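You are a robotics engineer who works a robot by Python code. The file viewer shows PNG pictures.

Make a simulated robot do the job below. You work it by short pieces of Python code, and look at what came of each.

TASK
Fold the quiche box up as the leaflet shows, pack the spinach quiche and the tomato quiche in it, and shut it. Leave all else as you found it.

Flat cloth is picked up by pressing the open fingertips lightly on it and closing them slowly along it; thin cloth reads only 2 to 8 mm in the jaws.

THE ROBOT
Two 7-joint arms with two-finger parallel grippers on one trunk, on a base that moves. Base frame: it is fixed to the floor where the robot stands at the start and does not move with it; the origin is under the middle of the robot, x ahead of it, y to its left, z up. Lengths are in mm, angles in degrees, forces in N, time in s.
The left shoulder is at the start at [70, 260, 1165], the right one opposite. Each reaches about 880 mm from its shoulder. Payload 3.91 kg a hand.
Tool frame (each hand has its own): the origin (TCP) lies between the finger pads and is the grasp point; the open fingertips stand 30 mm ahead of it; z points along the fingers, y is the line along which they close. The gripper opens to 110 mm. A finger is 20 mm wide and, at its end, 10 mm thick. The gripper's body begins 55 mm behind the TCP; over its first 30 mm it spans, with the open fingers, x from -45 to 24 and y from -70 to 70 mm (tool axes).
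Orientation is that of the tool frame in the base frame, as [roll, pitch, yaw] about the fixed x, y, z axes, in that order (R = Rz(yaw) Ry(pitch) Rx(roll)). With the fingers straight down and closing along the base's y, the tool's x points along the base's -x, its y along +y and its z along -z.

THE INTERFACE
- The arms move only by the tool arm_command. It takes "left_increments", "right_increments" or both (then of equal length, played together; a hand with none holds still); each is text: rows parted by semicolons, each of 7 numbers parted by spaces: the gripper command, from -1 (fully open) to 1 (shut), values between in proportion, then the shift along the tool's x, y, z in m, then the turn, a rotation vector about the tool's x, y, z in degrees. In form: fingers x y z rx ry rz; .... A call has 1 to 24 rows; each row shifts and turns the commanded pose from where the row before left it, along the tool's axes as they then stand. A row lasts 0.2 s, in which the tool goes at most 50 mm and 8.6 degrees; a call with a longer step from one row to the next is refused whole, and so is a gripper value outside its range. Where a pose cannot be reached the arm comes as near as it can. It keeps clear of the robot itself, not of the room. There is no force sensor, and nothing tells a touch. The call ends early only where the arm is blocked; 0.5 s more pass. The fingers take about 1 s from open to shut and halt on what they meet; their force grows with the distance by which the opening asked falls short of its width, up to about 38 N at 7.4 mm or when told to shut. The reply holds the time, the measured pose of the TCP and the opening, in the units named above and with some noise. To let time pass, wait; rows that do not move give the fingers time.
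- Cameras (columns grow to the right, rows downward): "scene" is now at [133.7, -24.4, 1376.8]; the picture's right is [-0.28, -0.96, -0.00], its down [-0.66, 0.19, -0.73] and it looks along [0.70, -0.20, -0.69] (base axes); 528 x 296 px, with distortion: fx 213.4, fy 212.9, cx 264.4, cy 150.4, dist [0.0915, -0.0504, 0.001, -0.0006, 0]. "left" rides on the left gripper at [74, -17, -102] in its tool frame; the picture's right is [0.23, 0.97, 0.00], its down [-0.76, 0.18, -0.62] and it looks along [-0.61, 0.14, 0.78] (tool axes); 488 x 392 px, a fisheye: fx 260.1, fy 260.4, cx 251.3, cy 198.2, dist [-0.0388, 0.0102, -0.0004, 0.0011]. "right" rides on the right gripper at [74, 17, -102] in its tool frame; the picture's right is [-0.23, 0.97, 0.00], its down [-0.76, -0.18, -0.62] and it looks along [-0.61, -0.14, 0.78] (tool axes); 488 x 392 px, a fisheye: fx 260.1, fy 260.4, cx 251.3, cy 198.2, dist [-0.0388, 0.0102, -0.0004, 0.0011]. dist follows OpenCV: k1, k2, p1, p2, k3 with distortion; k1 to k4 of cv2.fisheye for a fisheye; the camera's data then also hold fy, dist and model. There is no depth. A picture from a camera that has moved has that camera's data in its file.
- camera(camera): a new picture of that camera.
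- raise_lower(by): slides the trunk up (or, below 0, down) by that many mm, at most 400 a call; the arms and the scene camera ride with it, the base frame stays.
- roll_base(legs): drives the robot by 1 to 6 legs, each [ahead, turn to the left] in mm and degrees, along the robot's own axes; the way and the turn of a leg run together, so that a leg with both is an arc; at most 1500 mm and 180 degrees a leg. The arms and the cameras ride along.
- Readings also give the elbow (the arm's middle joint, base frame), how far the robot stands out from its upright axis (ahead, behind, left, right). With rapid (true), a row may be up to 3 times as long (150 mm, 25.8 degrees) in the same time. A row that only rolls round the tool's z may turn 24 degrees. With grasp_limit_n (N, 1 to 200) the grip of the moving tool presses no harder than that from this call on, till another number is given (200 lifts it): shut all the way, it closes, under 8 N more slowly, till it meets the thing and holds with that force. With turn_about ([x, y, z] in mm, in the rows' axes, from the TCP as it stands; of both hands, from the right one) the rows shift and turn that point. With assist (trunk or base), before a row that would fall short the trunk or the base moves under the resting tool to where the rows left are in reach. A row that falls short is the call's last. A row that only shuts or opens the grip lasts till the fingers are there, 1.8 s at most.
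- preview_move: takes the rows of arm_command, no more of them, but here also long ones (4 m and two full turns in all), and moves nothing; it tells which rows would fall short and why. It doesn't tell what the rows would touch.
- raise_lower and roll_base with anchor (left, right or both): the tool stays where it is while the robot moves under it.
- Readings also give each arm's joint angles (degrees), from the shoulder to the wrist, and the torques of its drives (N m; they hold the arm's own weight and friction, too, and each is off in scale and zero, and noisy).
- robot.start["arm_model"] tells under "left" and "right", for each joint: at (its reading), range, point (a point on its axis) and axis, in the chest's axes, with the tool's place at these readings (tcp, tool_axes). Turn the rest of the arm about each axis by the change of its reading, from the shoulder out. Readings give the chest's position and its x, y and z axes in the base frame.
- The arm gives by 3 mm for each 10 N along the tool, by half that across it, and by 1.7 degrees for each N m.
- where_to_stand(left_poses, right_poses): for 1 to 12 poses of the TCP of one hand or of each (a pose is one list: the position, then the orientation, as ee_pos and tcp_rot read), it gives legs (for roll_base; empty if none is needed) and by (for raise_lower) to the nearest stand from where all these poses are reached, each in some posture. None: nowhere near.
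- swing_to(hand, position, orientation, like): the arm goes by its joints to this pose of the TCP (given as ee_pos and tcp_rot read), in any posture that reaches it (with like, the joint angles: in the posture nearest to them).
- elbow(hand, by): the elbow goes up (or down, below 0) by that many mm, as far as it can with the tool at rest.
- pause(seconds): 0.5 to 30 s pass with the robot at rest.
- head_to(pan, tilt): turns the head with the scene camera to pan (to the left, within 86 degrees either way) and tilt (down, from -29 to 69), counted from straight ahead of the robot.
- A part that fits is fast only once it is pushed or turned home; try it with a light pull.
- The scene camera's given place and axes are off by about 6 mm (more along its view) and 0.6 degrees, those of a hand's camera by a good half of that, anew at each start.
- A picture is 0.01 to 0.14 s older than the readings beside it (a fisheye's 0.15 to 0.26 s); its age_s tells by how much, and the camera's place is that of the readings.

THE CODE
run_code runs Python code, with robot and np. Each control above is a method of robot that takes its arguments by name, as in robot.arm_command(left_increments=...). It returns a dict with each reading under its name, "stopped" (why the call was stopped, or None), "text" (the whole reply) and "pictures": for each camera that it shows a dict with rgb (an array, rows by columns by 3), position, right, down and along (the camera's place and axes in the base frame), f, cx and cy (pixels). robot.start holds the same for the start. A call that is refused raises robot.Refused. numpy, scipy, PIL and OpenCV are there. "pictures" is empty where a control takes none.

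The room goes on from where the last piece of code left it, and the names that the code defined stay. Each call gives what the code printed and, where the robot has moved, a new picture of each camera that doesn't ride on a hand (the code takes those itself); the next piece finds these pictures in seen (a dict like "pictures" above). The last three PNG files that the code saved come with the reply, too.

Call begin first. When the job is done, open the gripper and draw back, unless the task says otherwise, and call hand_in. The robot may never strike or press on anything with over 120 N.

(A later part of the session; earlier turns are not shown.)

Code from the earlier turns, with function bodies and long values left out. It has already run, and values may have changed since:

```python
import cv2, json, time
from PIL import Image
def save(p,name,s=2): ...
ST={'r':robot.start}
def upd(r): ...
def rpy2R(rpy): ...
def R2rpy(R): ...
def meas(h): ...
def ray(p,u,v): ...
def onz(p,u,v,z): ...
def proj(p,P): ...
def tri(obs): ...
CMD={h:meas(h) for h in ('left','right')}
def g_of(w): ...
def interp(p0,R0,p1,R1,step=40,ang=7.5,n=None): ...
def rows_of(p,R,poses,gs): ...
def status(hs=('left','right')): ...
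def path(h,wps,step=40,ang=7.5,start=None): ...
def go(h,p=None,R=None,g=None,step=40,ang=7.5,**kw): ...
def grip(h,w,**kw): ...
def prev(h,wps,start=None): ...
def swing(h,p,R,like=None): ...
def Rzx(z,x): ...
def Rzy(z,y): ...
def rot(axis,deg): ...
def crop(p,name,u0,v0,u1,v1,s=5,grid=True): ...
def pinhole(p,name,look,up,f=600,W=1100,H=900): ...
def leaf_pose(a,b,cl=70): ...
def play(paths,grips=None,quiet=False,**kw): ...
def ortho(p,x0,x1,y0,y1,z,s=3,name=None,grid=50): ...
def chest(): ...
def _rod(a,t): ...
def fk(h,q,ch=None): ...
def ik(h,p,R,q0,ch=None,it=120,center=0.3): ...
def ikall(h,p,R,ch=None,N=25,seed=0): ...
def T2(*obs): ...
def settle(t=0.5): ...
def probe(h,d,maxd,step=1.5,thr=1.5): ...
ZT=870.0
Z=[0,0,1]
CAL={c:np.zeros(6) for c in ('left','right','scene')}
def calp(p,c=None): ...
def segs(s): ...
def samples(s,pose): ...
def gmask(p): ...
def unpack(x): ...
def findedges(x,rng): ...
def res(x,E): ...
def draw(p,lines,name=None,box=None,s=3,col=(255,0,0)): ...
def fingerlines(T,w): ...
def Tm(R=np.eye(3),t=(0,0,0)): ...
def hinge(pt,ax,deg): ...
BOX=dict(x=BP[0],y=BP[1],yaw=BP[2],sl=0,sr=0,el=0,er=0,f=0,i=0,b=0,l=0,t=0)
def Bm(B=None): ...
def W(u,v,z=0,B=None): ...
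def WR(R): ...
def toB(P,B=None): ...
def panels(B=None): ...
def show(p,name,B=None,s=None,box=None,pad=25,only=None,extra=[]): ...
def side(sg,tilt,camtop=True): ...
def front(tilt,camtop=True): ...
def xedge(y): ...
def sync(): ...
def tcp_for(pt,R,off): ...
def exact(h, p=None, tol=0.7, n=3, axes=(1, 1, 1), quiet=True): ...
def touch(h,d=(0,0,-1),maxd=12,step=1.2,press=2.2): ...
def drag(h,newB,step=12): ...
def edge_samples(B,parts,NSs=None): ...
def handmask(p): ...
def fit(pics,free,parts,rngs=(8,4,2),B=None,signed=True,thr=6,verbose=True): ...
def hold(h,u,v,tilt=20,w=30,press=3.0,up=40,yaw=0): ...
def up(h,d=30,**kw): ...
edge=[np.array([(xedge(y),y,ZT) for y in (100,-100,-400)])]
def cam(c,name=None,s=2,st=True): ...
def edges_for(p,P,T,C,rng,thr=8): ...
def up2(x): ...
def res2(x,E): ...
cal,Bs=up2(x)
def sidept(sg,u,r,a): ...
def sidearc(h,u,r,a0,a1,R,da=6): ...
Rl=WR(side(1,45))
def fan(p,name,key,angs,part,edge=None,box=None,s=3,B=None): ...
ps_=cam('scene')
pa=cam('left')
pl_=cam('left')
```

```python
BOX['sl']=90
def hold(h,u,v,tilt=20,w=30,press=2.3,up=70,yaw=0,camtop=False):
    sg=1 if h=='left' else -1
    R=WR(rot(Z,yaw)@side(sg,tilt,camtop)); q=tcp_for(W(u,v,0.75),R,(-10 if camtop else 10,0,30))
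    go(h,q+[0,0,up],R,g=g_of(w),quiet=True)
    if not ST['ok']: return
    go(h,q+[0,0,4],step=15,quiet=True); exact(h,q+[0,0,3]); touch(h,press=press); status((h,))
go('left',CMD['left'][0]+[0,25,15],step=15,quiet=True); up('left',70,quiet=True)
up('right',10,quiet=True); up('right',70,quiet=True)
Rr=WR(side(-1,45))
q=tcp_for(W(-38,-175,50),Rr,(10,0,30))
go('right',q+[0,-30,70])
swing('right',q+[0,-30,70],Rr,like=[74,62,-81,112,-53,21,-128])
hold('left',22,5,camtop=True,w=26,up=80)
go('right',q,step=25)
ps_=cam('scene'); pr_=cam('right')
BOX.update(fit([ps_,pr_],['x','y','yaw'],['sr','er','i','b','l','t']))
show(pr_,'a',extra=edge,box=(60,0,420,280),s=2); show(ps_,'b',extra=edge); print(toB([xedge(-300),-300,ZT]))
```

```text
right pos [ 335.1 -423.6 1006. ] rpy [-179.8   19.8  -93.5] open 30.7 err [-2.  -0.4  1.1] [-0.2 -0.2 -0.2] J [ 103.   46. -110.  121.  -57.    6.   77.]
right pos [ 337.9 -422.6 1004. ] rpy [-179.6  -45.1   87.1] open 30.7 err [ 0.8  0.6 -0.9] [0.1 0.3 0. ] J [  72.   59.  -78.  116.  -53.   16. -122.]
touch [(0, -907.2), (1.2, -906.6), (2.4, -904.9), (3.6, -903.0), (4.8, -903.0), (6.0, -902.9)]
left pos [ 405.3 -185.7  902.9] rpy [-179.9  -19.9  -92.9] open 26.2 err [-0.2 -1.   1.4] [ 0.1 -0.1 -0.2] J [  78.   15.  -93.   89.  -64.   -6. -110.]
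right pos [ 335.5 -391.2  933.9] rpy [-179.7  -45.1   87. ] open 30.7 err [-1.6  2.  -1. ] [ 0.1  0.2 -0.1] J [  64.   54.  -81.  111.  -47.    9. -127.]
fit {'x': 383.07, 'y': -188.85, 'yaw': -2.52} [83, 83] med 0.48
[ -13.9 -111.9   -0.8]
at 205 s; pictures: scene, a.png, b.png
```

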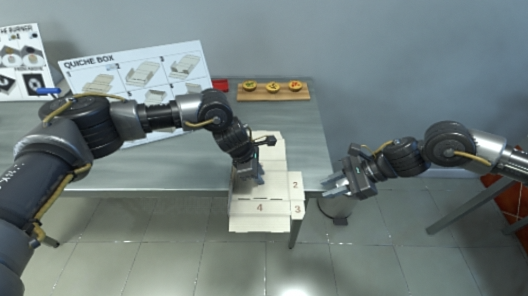

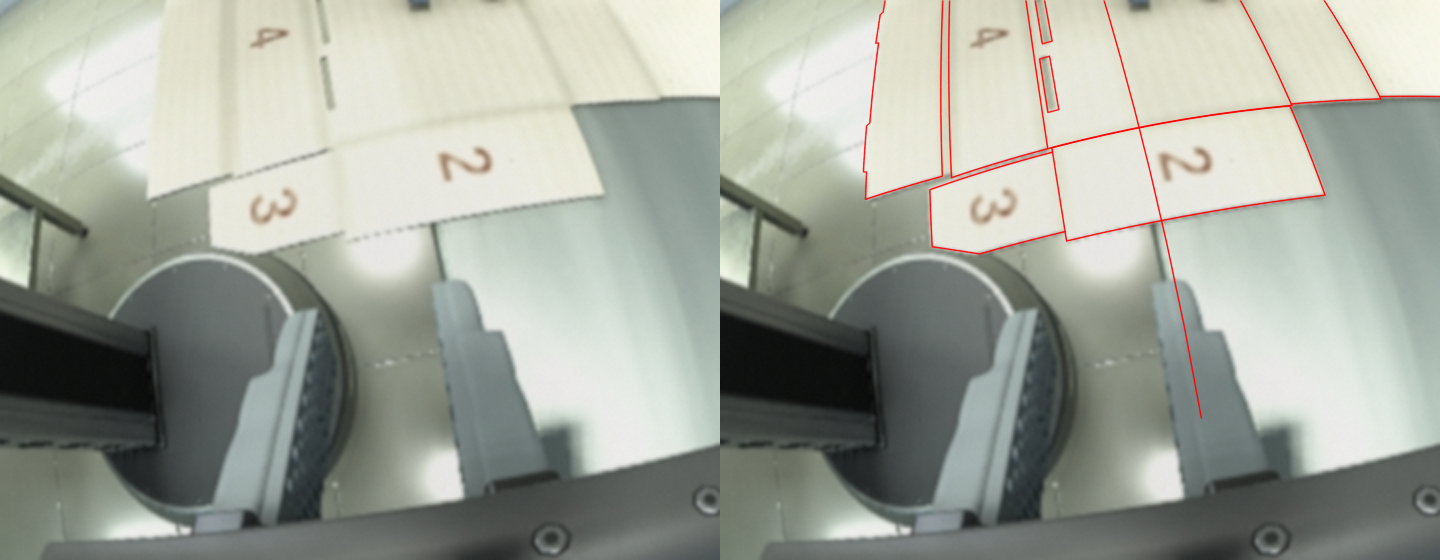

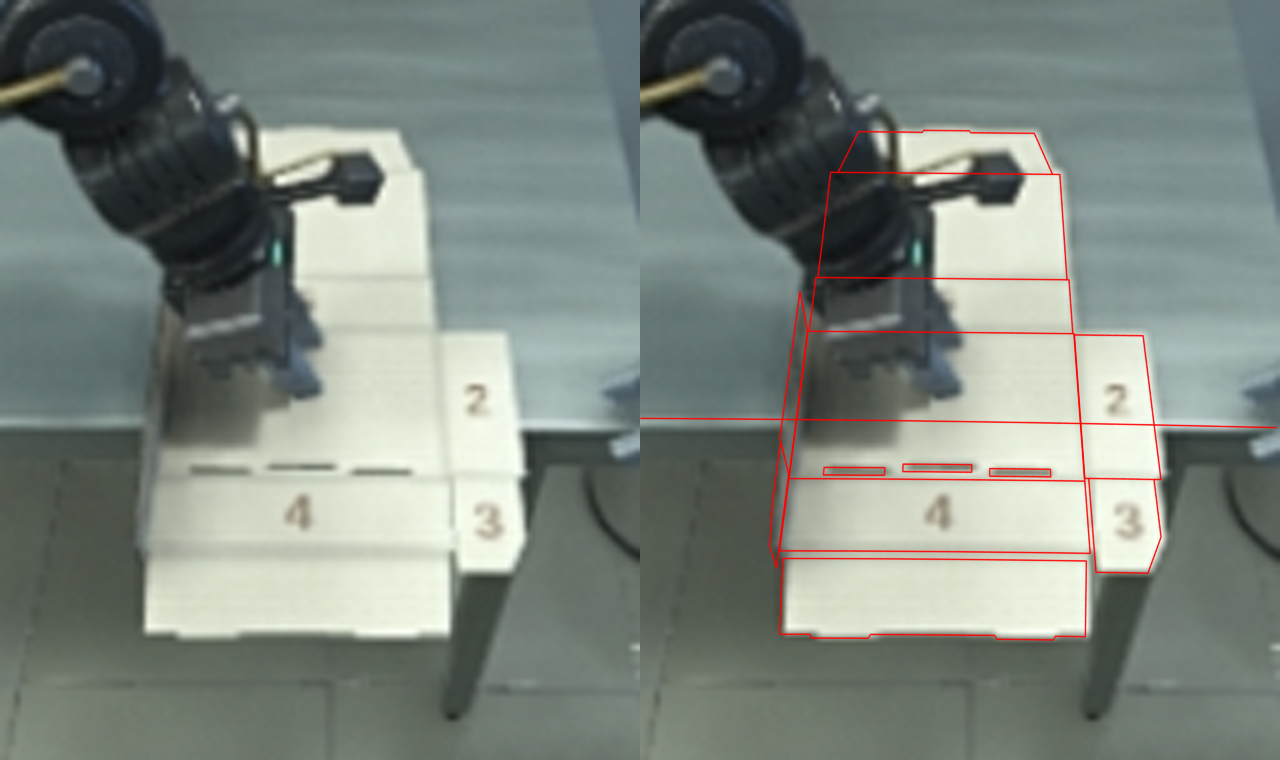

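```python
go('left',CMD['left'][0]+[0,0,-1.5])
grip('right',None)
BOX.update(fit([pr_],['x','y','yaw'],['sr','er','i','b','l','t']))
Rr=WR(side(-1,45))
go('right',tcp_for(W(-39,-150,-13),Rr,(10,0,30)),Rr,step=12)
go('right',tcp_for(sidept(-1,-39,37,-20),Rr,(10,0,30)),step=8)
sidearc('right',-39,37,-20,125,Rr); settle(1)
pa=cam('right'); fan(pa,'b','sr',[110,120,130,140],'sr',1,box=(90,40,400,220),s=3)
sidearc('right',-39,37,125,65,Rr); settle(0.5)
pr_=cam('right')
fan(pr_,'a','sr',[70,80,90,100],'sr',1,box=(90,40,400,220),s=3)
print(fit([pr_],['x','y','yaw'],['i','b','l','t']))
```

```text
left pos [ 405.3 -185.6  902.7] rpy [-179.8  -20.   -92.8] open 26.2 err [-0.2 -0.9  2.7] [-0.  -0.2 -0.1] J [  78.   15.  -93.   89.  -64.   -6. -110.]
right pos [ 337.1 -392.2  935. ] rpy [-179.8  -45.1   87.1] open 0.0 err [-0.   1.   0.1] [ 0.1  0.1 -0.1] J [  64.   54.  -81.  111.  -47.    9. -127.]
fit {'x': 382.88, 'y': -188.6, 'yaw': -2.57} [83] med 0.24
right pos [ 335.6 -365.1  872.7] rpy [-179.7  -45.1   87.1] open 0.0 err [-0.3 -0.1  0.8] [ 0.1  0.2 -0.1] J [  58.   48.  -83.  105.  -43.    5. -133.]
right pos [ 336.6 -339.6  871.5] rpy [-179.9  -45.1   87. ] open 0.0 err [-0.5 -0.6 -0. ] [ 0.1  0.1 -0.4] J [  58.   45.  -83.  105.  -43.    2. -131.]
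right pos [ 339.2 -285.4  915.3] rpy [-179.8  -45.1   87. ] open 0.0 err [-0.4 -1.5 -0.3] [ 0.1  0.1 -0.3] J [  62.   39.  -81.  110.  -47.   -3. -121.]
right pos [ 339.1 -320.1  918.7] rpy [-179.8  -45.1   87.1] open 0.0 err [1.2 0.7 0.6] [ 0.1  0.1 -0.2] J [  63.   44.  -82.  111.  -46.    1. -122.]
fit {'x': 385.27, 'y': -188.11, 'yaw': -2.45} [32] med 0.01
{'x': 385.27, 'y': -188.11, 'yaw': -2.45}
at 220 s; pictures: scene, b.png, a.png
```

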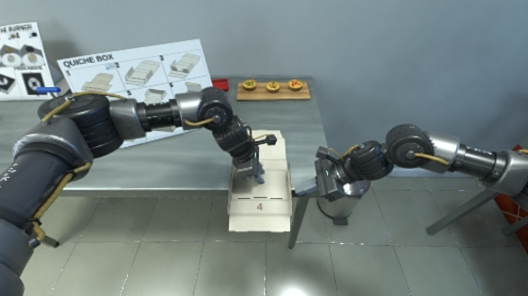

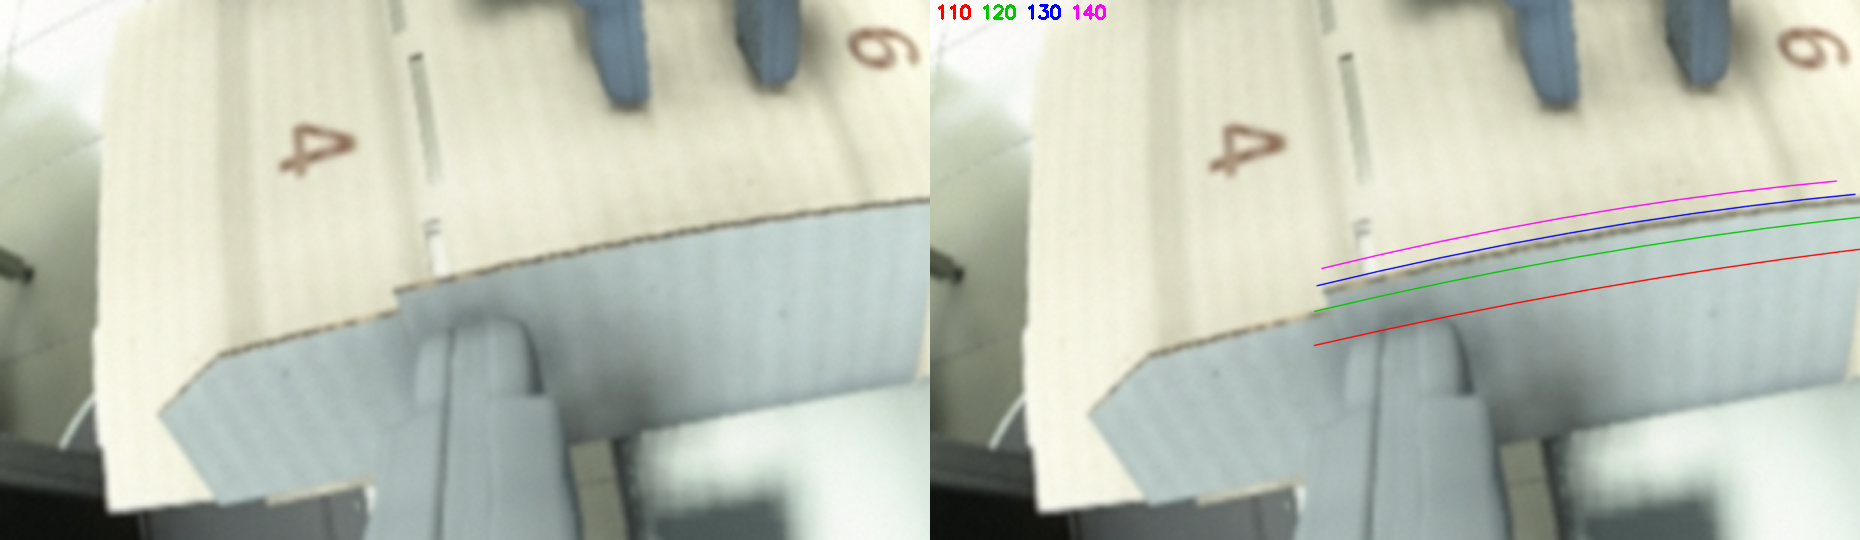

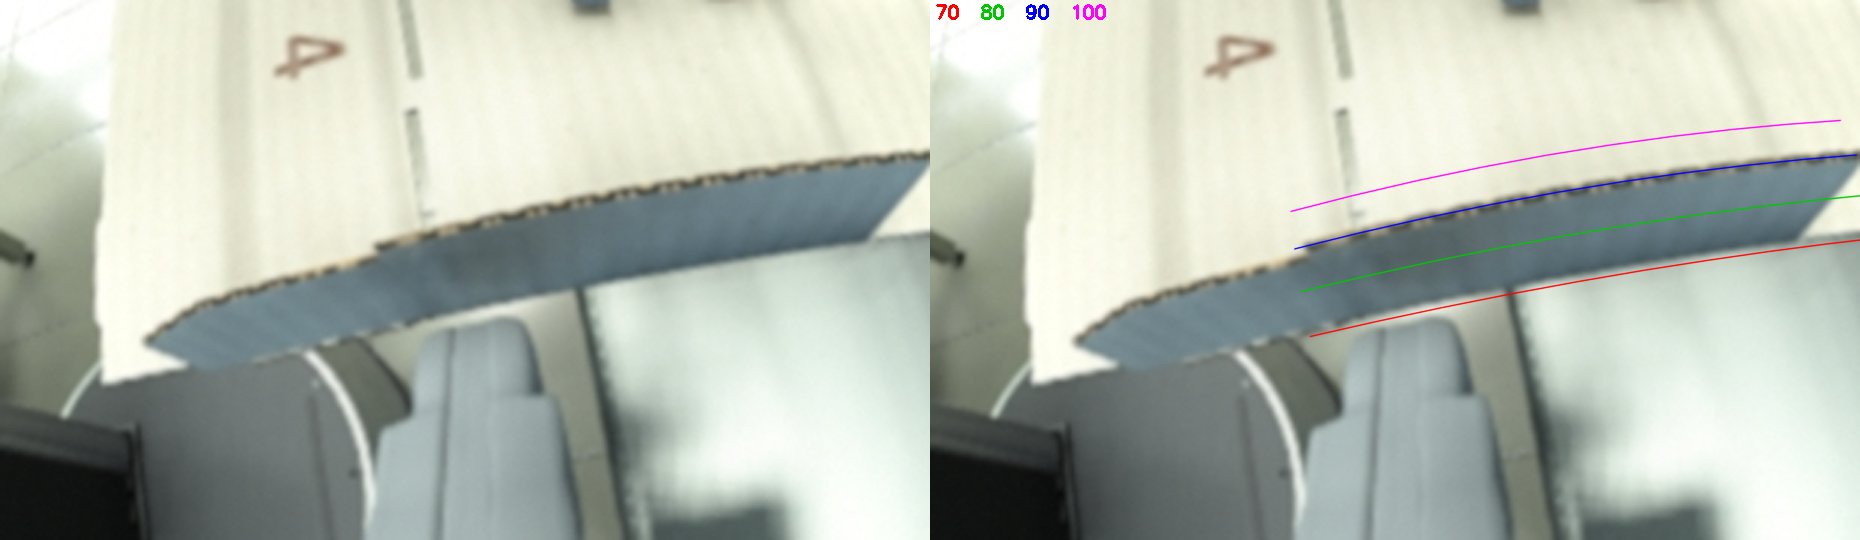

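```python
BOX['sr']=90.5
def roll(h,deg):
    p,R=CMD[h]; n=int(np.ceil(abs(deg)/20))
    return play({h:[(p,R@rot(Z,deg*(i+1)/n)) for i in range(n)]})
go('right',CMD['right'][0]+[0,-30,10],step=15,quiet=True); go('right',CMD['right'][0]+[0,-20,80],quiet=True)
go('right',None,WR(side(-1,15)))
print(ST['r']['text'])
up('left',10,quiet=True); up('left',85,quiet=True)
```

```text
right pos [ 338.7 -371.  1010.3] rpy [180.  -14.8  87.2] open 0.0 err [ 0.8 -0.2  2.2] [-0.2  0.  -0.2] J [ 92.  36. -93. 120. -73.   3. -96.]
t: 223.2
left_ee_pos: [406.2, -185.2, 903.0]
left_tcp_rot: [-179.9, -20.0, -92.8]
left_opening: 25.8
left_joint angles: [78.5, 15.5, -93.6, 89.8, -64.1, -4.9, -109.4]
left_joint torques: [18.1, -1.33, 6.25, -0.17, 0.44, 0.31, 0.24]
left_elbow: [335.9, 125.2, 1187.9]
right_ee_pos: [338.7, -371.0, 1010.3]
right_tcp_rot: [180.0, -14.8, 87.2]
right_opening: 0.0
right_joint angles: [92.4, 36.3, -92.7, 119.6, -73.2, 2.6, -95.7]
right_joint torques: [16.82, -0.87, 5.42, 0.16, 0.55, 0.1, 0.11]
right_elbow: [265.7, -660.2, 1276.0]
right joints allow a turn about the tool's z of: [270.0, -70.0]
trunk travel left (down, up): [-774.0, 166.0]
robot x, y, heading: [-112.1, -191.5, -1.9]
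stands out: [576.0, 284.0, 396.0, 524.0]
chest position: [-110.8, -191.0, 1262.0]
chest axes: [[0.9993, -0.0375, 0.0008], [0.0375, 0.9993, -0.0004], [-0.0008, 0.0005, 1.0]]
head pan, tilt: [0.1, 50.1]
at 226 s; pictures: scene
```

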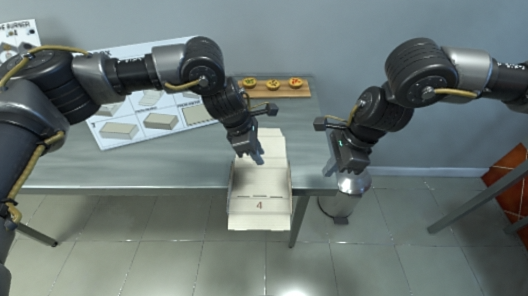

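```python
go('left',CMD['left'][0]+[0,30,0],quiet=True)
roll('right',180); roll('left',-180)
pl_=cam('left'); ps_=cam('scene')
BOX.update(fit([pl_],['x','y','yaw'],['i','b','l','t']));show(pl_,'b',box=(60,0,480,280),s=2)
hold('left',20,22,w=24,up=85,press=3.4)
Re=WR(side(-1,8,False))
go('right',tcp_for(W(-92,-125,70),Re,(0,0,30)),Re,step=25)
pr_=cam('right')
BOX.update(fit([pr_],['x','y','yaw'],['i','b','l','t'])); show(pr_,'a',box=(60,0,420,280),s=2)
```

```text
right pos [ 339.3 -370.2 1008.4] rpy [180.   14.8 -92.9] open 0.0 err [1.4 0.6 0.3] [-0.2  0.  -0.3] J [ 97.  36. -96. 120. -70.   5.  86.]
left pos [ 405.5 -154.9  994.9] rpy [180.   20.   87.2] open 25.8 err [ 0.  -0.2 -0.1] [ 0.  -0.  -0.1] J [ 90.  21. -92. 100. -69.   4.  79.]
fit {'x': 386.57, 'y': -190.31, 'yaw': -2.6} [101] med 0.21
touch [(0, -906.3), (1.2, -904.9), (2.4, -904.2), (3.6, -904.1), (4.8, -904.0), (6.0, -903.4), (7.2, -903.3), (8.4, -903.3), (9.6, -903.3)]
left pos [ 406.5 -168.1  903.3] rpy [180.   20.2  87. ] open 23.9 err [-1.1 -0.5  6.9] [-0.2  0.  -0.4] J [ 81.  18. -96.  92. -62.  -3.  71.]
right pos [ 288.5 -314.3  970.1] rpy [-180.     8.2  -92.7] open 0.0 err [-0.3  0.9 -0.4] [ 0.2 -0.  -0.1] J [  94.   22. -102.  126.  -71.   -4.  103.]
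fit {'x': 384.32, 'y': -187.38, 'yaw': -2.6} [61] med 0.23
at 243 s; pictures: scene, b.png, a.png
```

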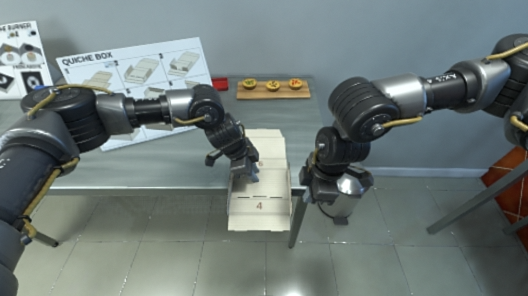

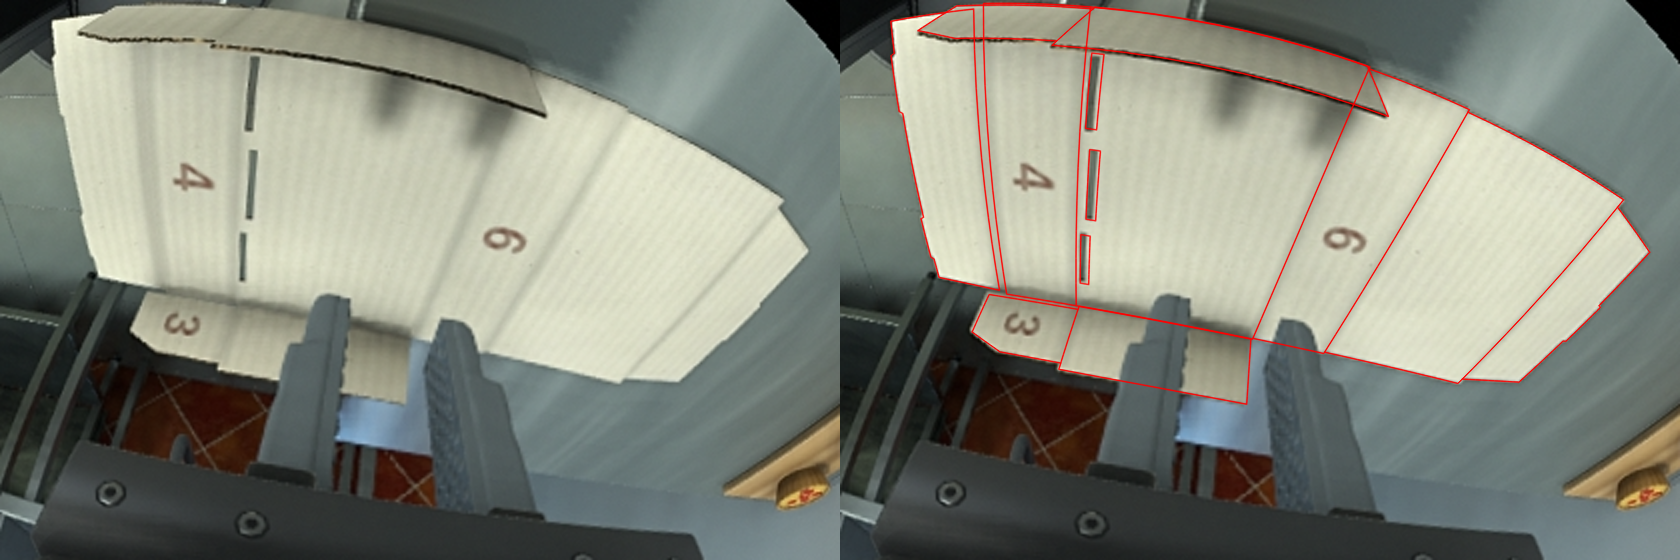

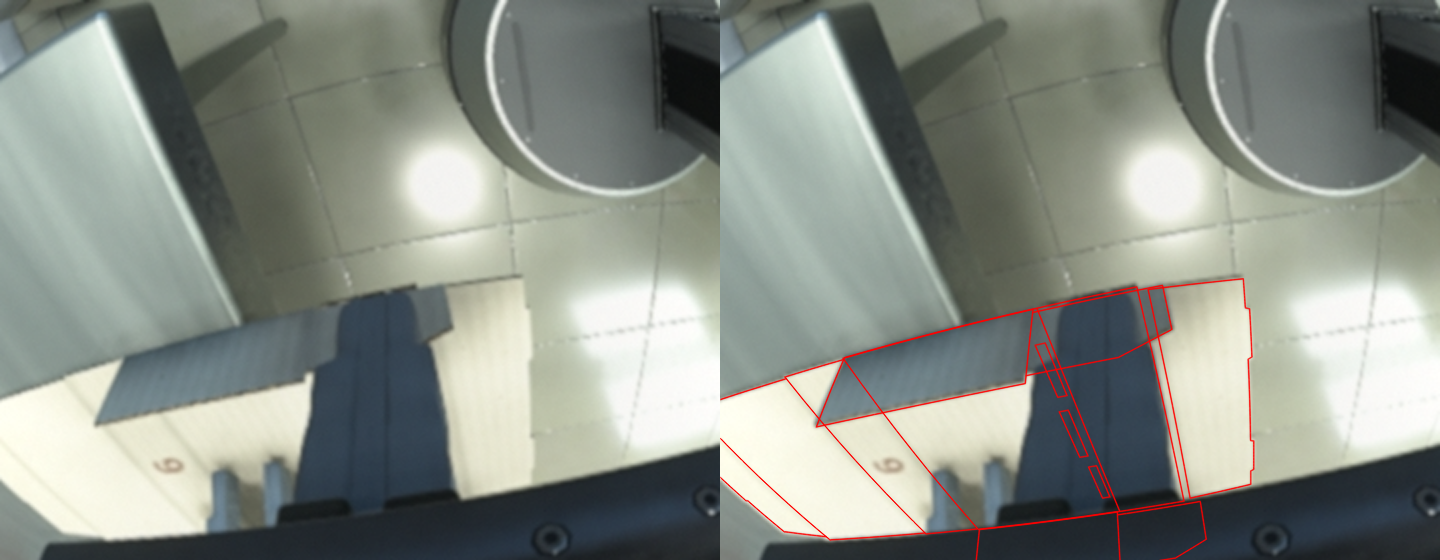

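```python
go('left',CMD['left'][0]+[0,0,2.5])
def earpt(sg,e,r=42,z=18,gap=0):
    e=np.radians(e); d=np.array([-np.cos(e),-sg*np.sin(e)]); n=np.array([-np.sin(e),sg*np.cos(e)])
    c=np.array([-51.7,sg*89.5])+r*d+(3.75+gap)*n+7*np.tanh(4*n); return W(c[0],c[1],z)
def eararc(h,e0,e1,R,da=6,**kw):
    sg=1 if h=='left' else -1; n=int(max(1,np.ceil(abs(e1-e0)/da)))
    return play({h:[(tcp_for(earpt(sg,a,**kw),R,(0,0,30)),R) for a in np.linspace(e0,e1,n+1)[1:]]})
go('right',tcp_for(earpt(-1,-15),Re,(0,0,30)),Re,step=15)
eararc('right',-15,80,Re); eararc('right',80,123,Re); settle(0.5)
pa=cam('right'); fan(pa,'b','er',[110,120,130,140],'er',0,box=(90,20,400,240),s=3)
eararc('right',123,65,Re)
pr_=cam('right'); fan(pr_,'a','er',[70,80,90,100],'er',0,box=(90,20,400,240),s=3)
pl_=cam('left'); show(pl_,'c',B={**BOX,'er':90},box=(60,40,420,280),s=2)
```

```text
left pos [ 406.6 -168.1  903.3] rpy [-179.9   20.1   87.3] open 23.9 err [-1.  -0.5  4.4] [-0.1  0.1 -0.1] J [ 81.  18. -96.  92. -62.  -3.  71.]
right pos [ 293.6 -297.6  918.7] rpy [179.9   8.3 -92.8] open 0.0 err [0.3 0.9 0.2] [ 0.3  0.1 -0.2] J [  89.   19. -106.  120.  -68.  -10.   99.]
right pos [ 311.9 -240.8  918.4] rpy [179.9   8.3 -92.8] open 0.0 err [-0.2  0.5 -0.1] [ 0.3  0.1 -0.2] J [  89.   10. -104.  111.  -69.   -7.   99.]
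right pos [ 342.6 -235.6  917.8] rpy [179.8   8.4 -92.7] open 0.0 err [-0.6 -0.5 -0.7] [ 0.4  0.2 -0.1] J [  89.   10. -104.  103.  -68.   -5.   93.]
right pos [ 301.4 -247.6  918. ] rpy [179.9   8.4 -92.7] open 0.0 err [-0.3 -0.2 -0.5] [ 0.4  0.1 -0.1] J [  88.   11. -104.  113.  -69.   -9.  101.]
at 255 s; pictures: scene, b.png, a.png, c.png
```

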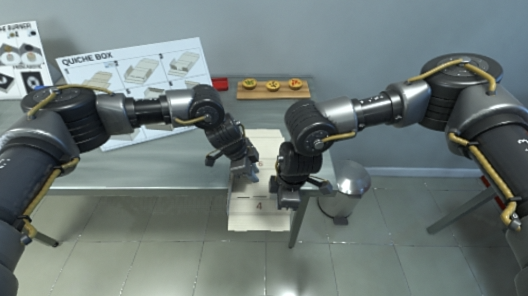

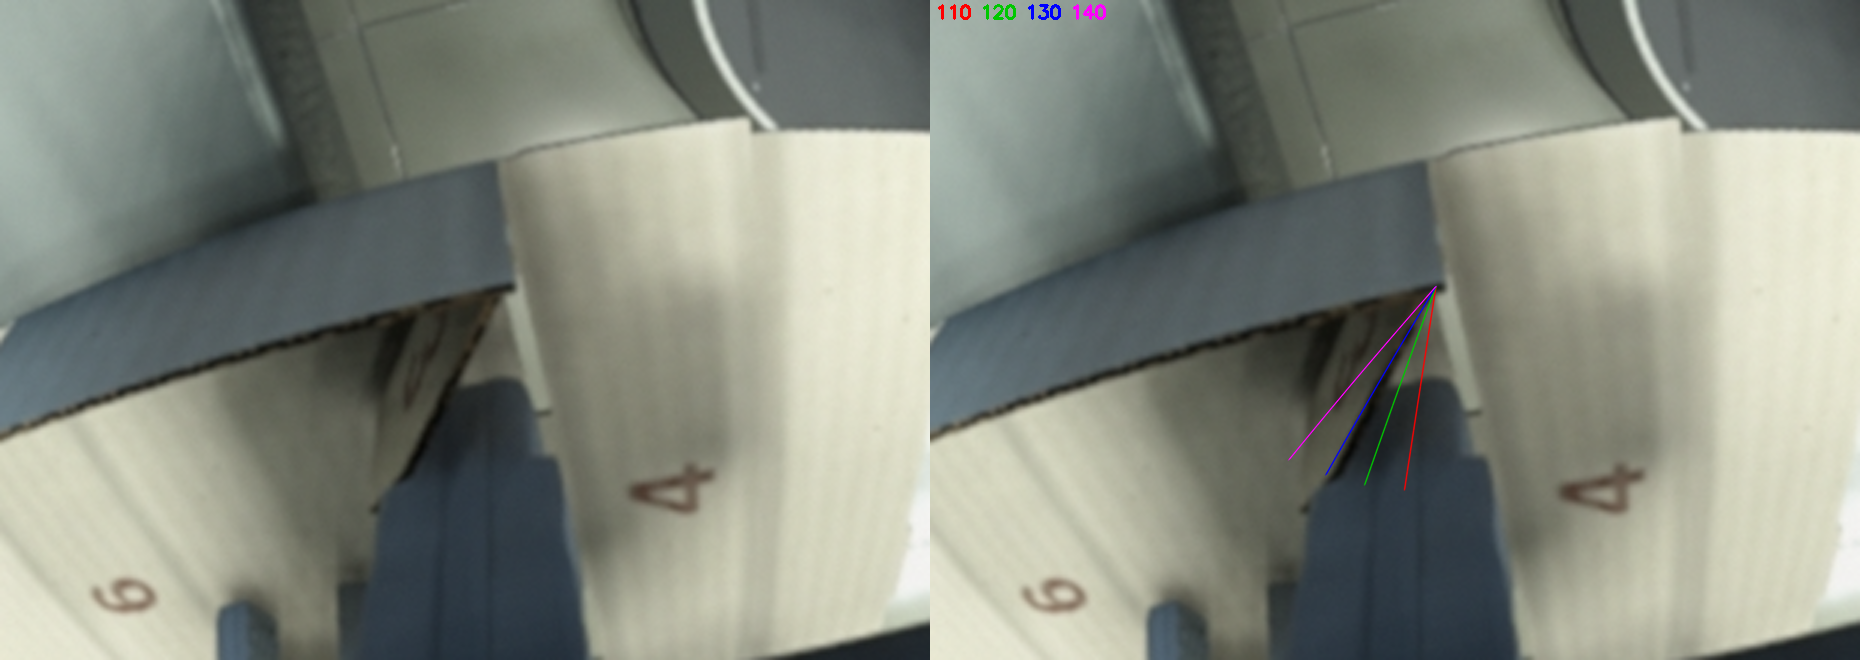

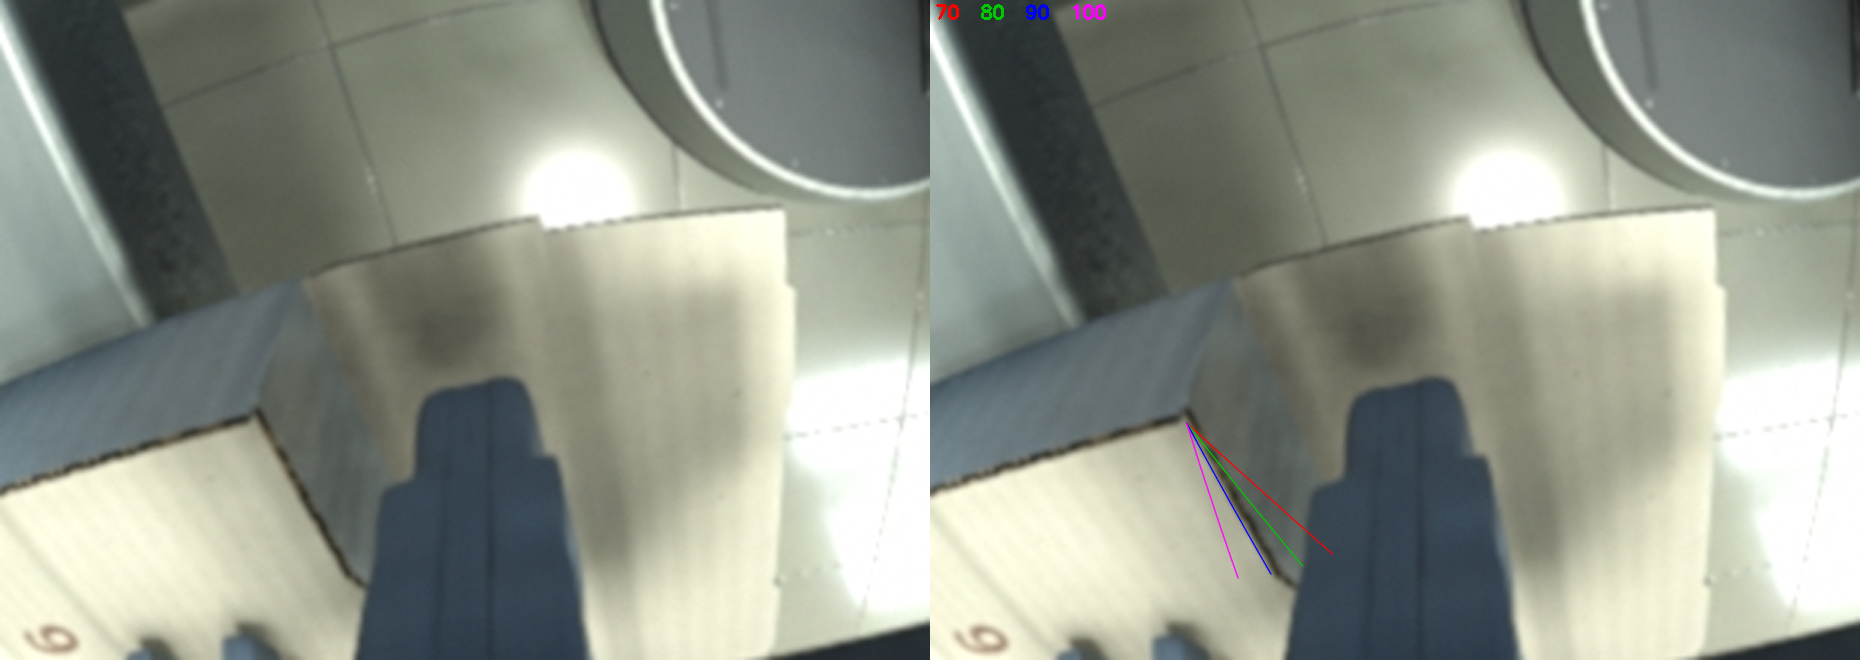

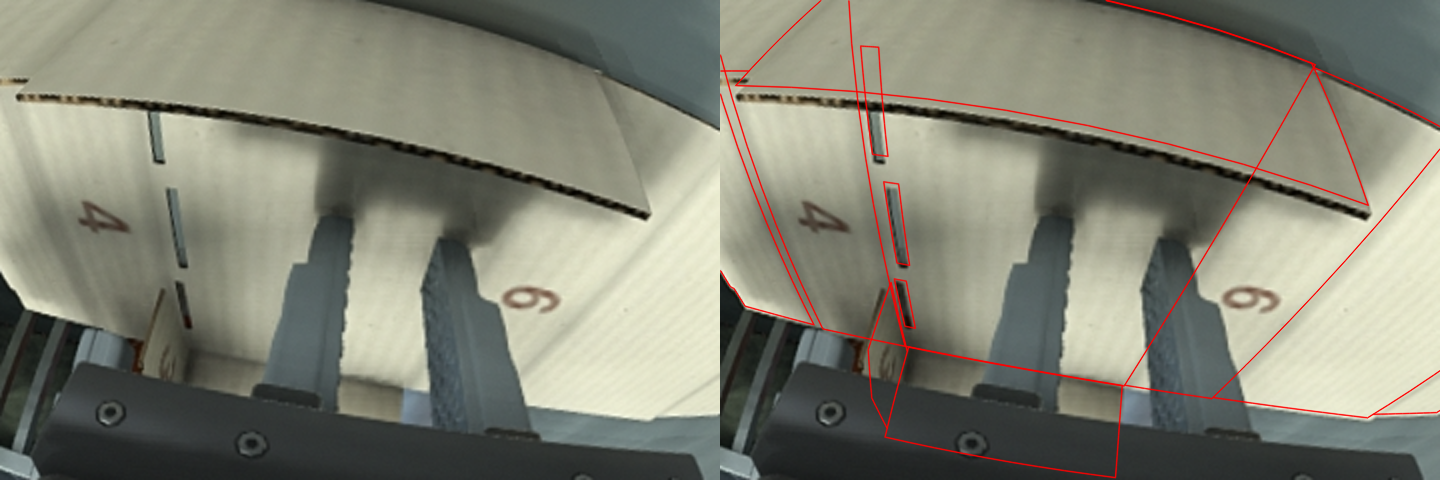

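```python
BOX['er']=88
up('right',70,quiet=True); go('right',CMD['right'][0]+[40,-50,10],quiet=True)
up('left',10,quiet=True); up('left',75,quiet=True)
Re=WR(side(1,8,False))
go('left',tcp_for(W(-60,125,80),Re,(0,0,30)),Re,step=25,g=1)
hold('right',20,-20,w=24,up=85,press=2.4)
go('left',tcp_for(W(-92,120,70),Re,(0,0,30)),Re,step=25)
pl_=cam('left')
BOX.update(fit([pl_],['x','y','yaw'],['i','b','l','t'])); show(pl_,'c',box=(60,0,420,280),s=2)
```

```text
left pos [330.5 -54.2 981.6] rpy [-180.     8.1   87.4] open 0.2 err [0.3 1.4 1.1] [-0.1  0.   0. ] J [  96.   29. -104.  122.  -70.   -1.   91.]
touch [(0, -906.4), (1.2, -904.8), (2.4, -904.0), (3.6, -903.5), (4.8, -904.5)]
right pos [ 403.2 -208.   904.5] rpy [180.   20.1 -92.6] open 24.0 err [-0.3  1.1  2.7] [ 0.1 -0.   0. ] J [  85.   11. -105.   90.  -54.   -1.   78.]
left pos [297.8 -58.4 971.4] rpy [-180.     8.1   87.4] open 0.2 err [-0.2  0.8  0.9] [-0.1  0.   0. ] J [  94.   28. -104.  128.  -70.   -5.   98.]
fit {'x': 383.71, 'y': -187.02, 'yaw': -2.65} [67] med 0.25
at 268 s; pictures: scene, c.png
```

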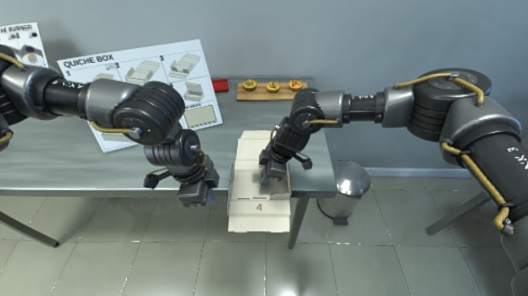

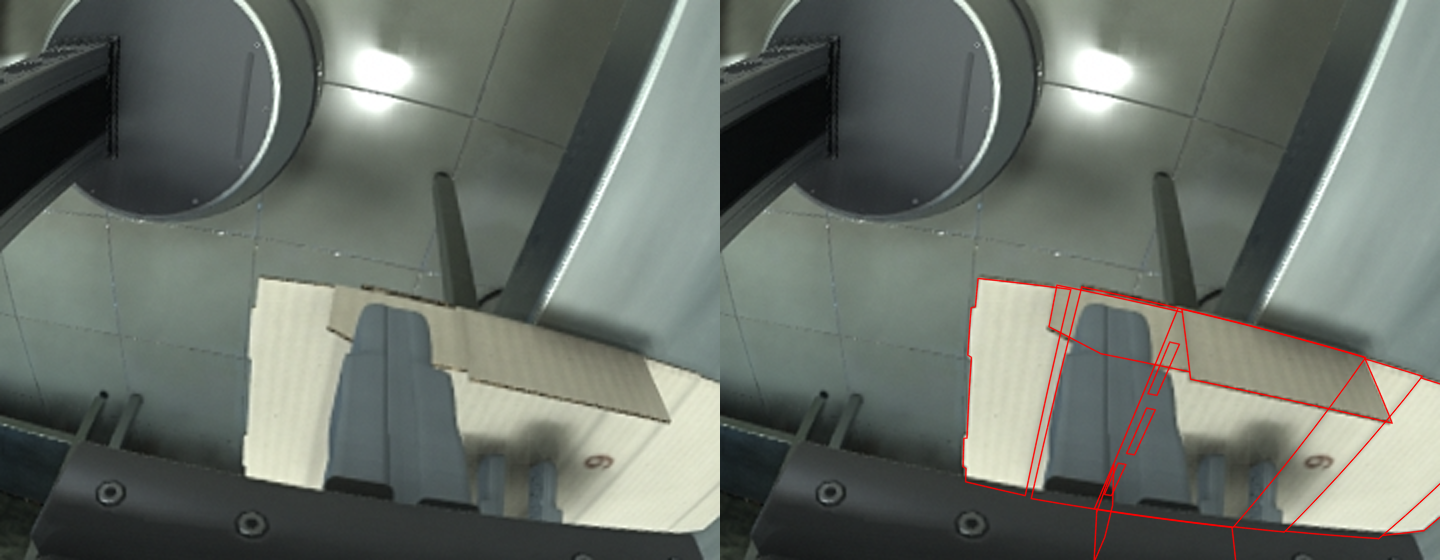

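```python
go('right',CMD['right'][0]+[0,0,-2])
go('left',tcp_for(earpt(1,-15),Re,(0,0,30)),Re,step=15)
eararc('left',-15,80,Re); eararc('left',80,123,Re); settle(0.5)
pa=cam('left'); fan(pa,'b','el',[110,120,130,140],'el',0,box=(90,20,400,240),s=3)
eararc('left',123,65,Re)
pl_=cam('left'); fan(pl_,'a','el',[70,80,90,100],'el',0,box=(90,20,400,240),s=3)
up('left',80); BOX['el']=88
pl_=cam('left'); BOX.update(fit([pl_],['x','y','yaw'],['i','b','l','t']));show(pl_,'c',box=(120,60,420,280),s=3)
```

```text
right pos [ 403.1 -208.1  904.3] rpy [-180.    20.2  -92.5] open 24.0 err [-0.4  1.   4.5] [ 0.2 -0.   0.1] J [  85.   11. -105.   90.  -54.   -1.   78.]
left pos [302.7 -69.1 917.7] rpy [-180.     8.1   87.4] open 0.2 err [-0.6 -1.1 -0.8] [-0.1  0.   0. ] J [  87.   26. -106.  122.  -68.  -11.   92.]
left pos [ 317.7 -128.2  917.7] rpy [-180.     8.1   87.4] open 0.2 err [ 1.  -1.5 -0.8] [-0.1  0.   0. ] J [  88.   17. -106.  114.  -67.   -9.   95.]
left pos [ 347.5 -135.4  918.4] rpy [179.9   8.1  87.4] open 0.2 err [ 0.4  0.3 -0.1] [-0.1 -0.1  0. ] J [  88.   16. -106.  107.  -67.   -6.   89.]
left pos [ 307.2 -118.1  919.2] rpy [179.9   8.1  87.4] open 0.2 err [0.3 1.6 0.7] [-0.1 -0.1  0. ] J [  88.   18. -106.  117.  -68.  -10.   96.]
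left pos [ 307.5 -119.4  998.4] rpy [179.9   8.1  87.4] open 0.2 err [ 0.6  0.3 -0.1] [-0.1 -0.1  0. ] J [  99.   18. -104.  122.  -68.    0.  103.]
fit {'x': 384.22, 'y': -189.48, 'yaw': -2.67} [103] med 0.02
at 281 s; pictures: scene, b.png, a.png, c.png
```

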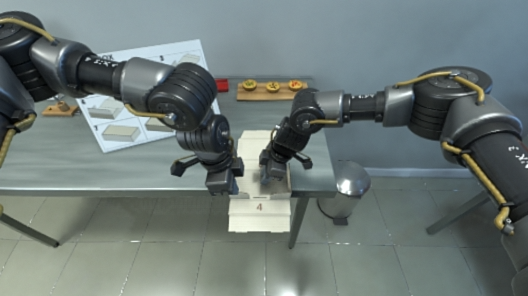

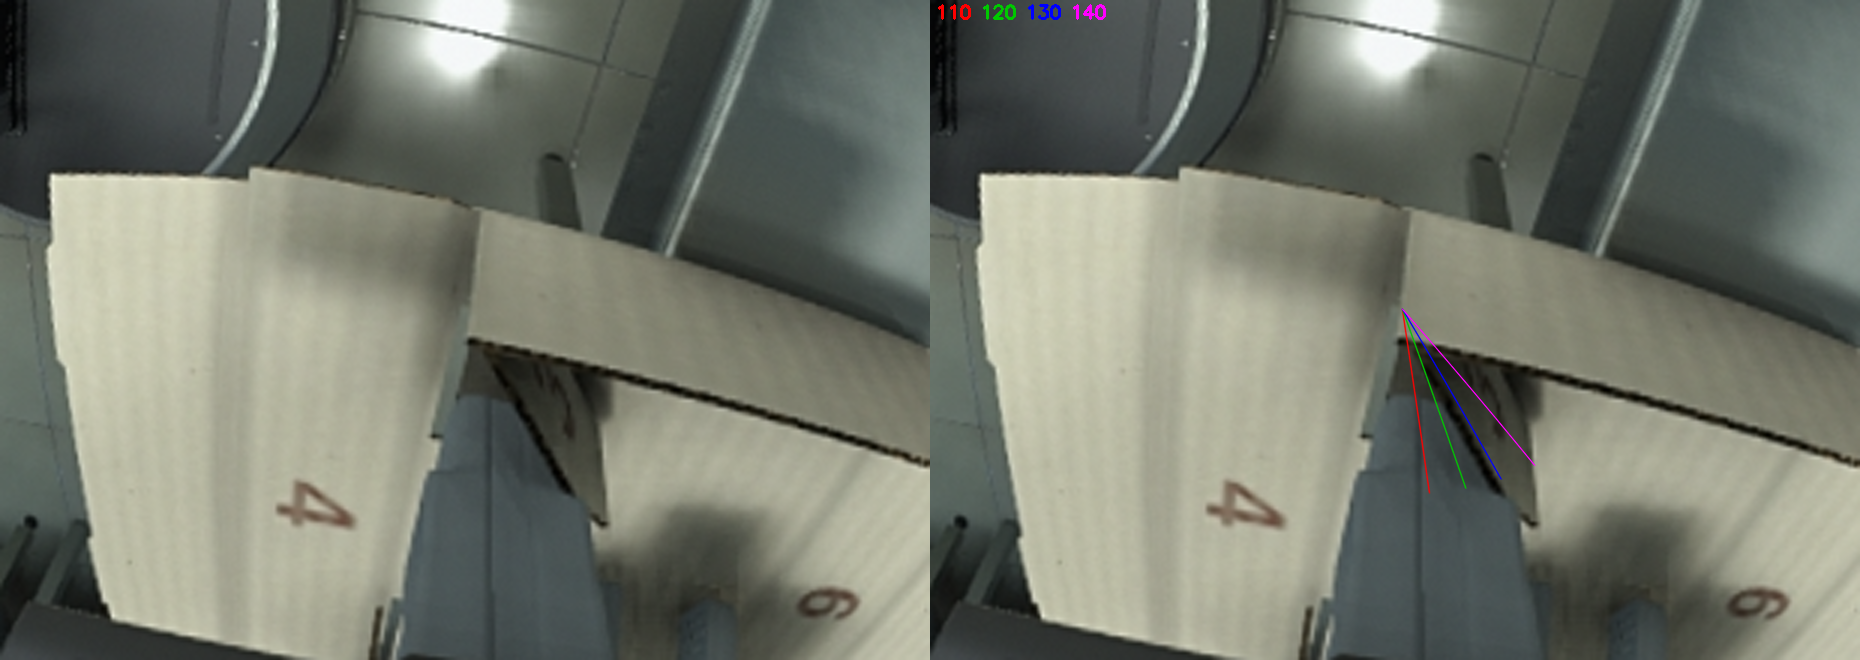

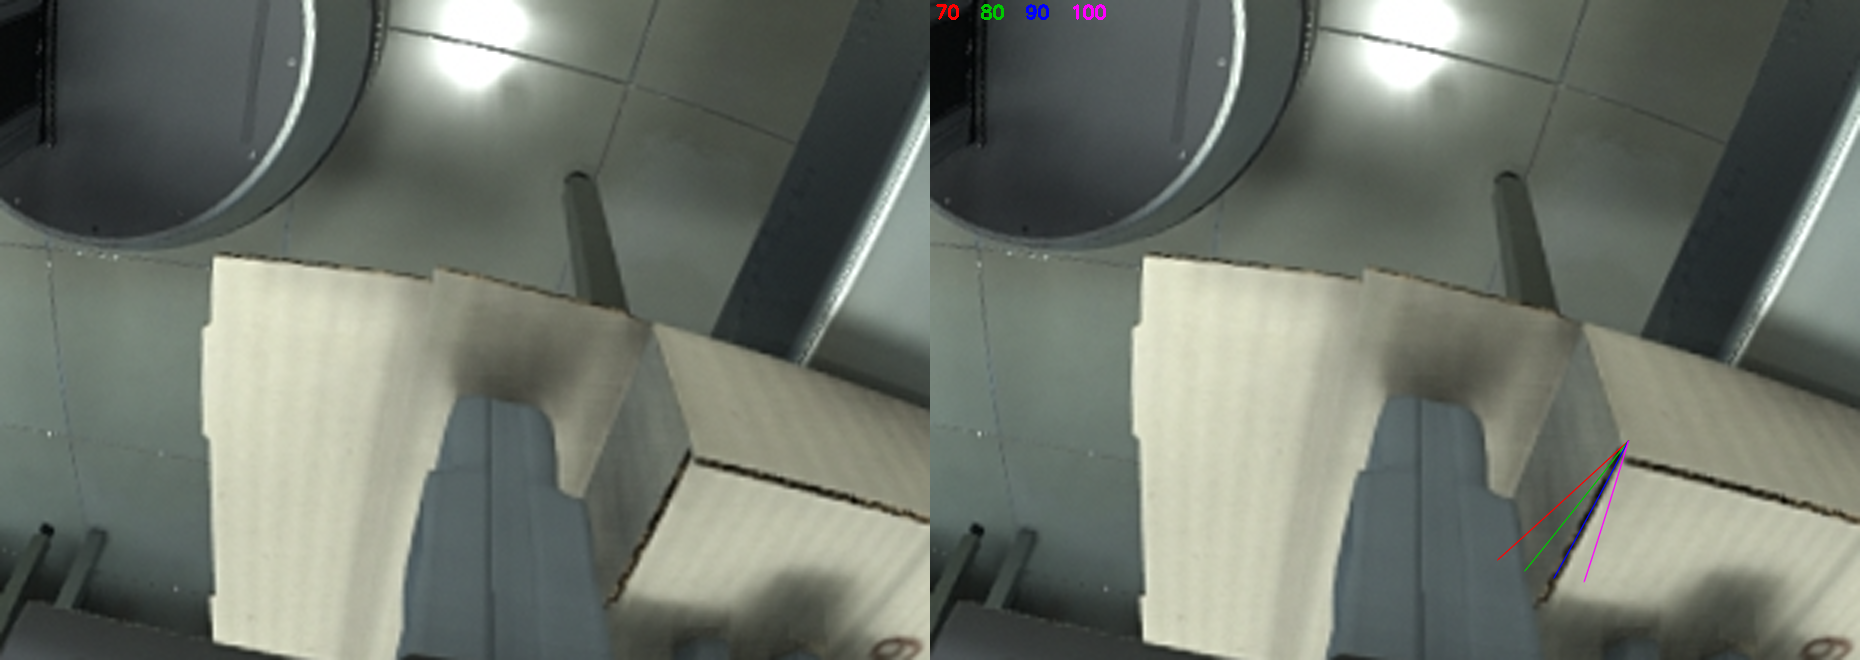

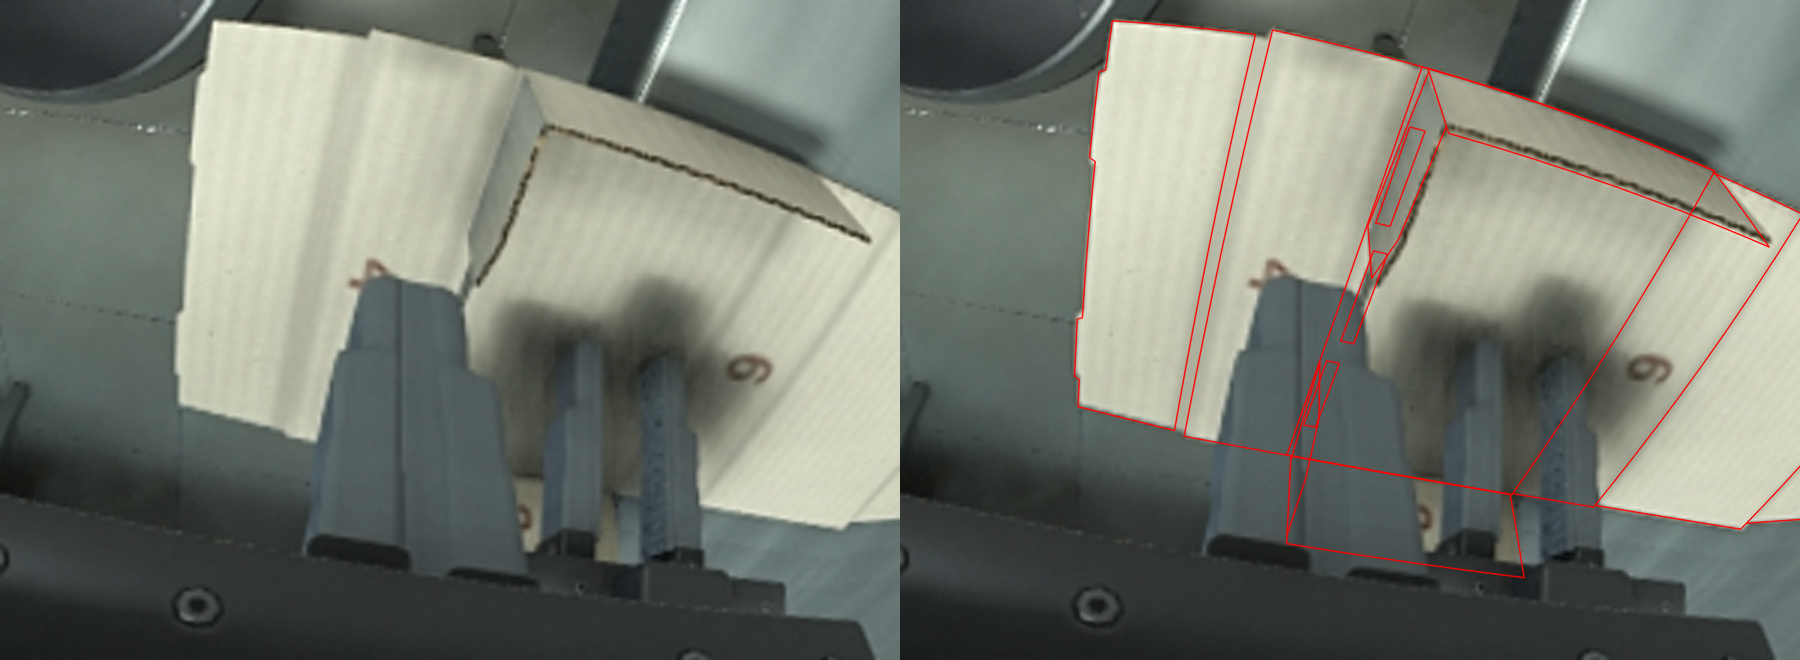

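```python
BOX['el']=90
up('right',10,quiet=True); hold('right',30,-20,w=20,up=8,press=3.4)
Rf=WR(side(1,50,False))
go('left',tcp_for(W(-100,140,70),Rf,(-10,0,30)),Rf,step=25)
go('left',tcp_for(W(-100,110,5),Rf,(-10,0,30)),Rf,step=15)
pl_=cam('left'); ps_=cam('scene'); print(fit([ps_],['x','y','yaw'],['i','b','l','t']));show(pl_,'c',box=(60,0,420,280),s=2);show(ps_,'b')
```

```text
touch [(0, -906.3), (1.2, -905.9), (2.4, -905.8), (3.6, -904.7), (4.8, -904.2), (6.0, -903.7), (7.2, -903.7), (8.4, -903.6), (9.6, -903.5)]
right pos [ 412.9 -212.   903.5] rpy [179.9  20.1 -92.6] open 20.2 err [-0.6 -0.6  6.1] [0.1 0.1 0.1] J [  85.   11. -106.   87.  -54.    1.   76.]
left pos [292.5 -15.  952.3] rpy [179.6  49.8  86.6] open 0.2 err [ 0.3  0.6 -0.1] [ 0.2 -0.3 -0.4] J [  75.   61. -101.  123.  -32.    9.   55.]
left pos [290.5 -46.5 887.3] rpy [179.7  49.7  86.8] open 0.2 err [-0.3 -0.9 -0.1] [ 0.3 -0.2 -0.3] J [  66.   54. -102.  117.  -27.    4.   50.]
fit {'x': 383.01, 'y': -190.18, 'yaw': -2.48} [70] med 0.04
{'x': 383.01, 'y': -190.18, 'yaw': -2.48}
at 293 s; pictures: scene, c.png, b.png
```

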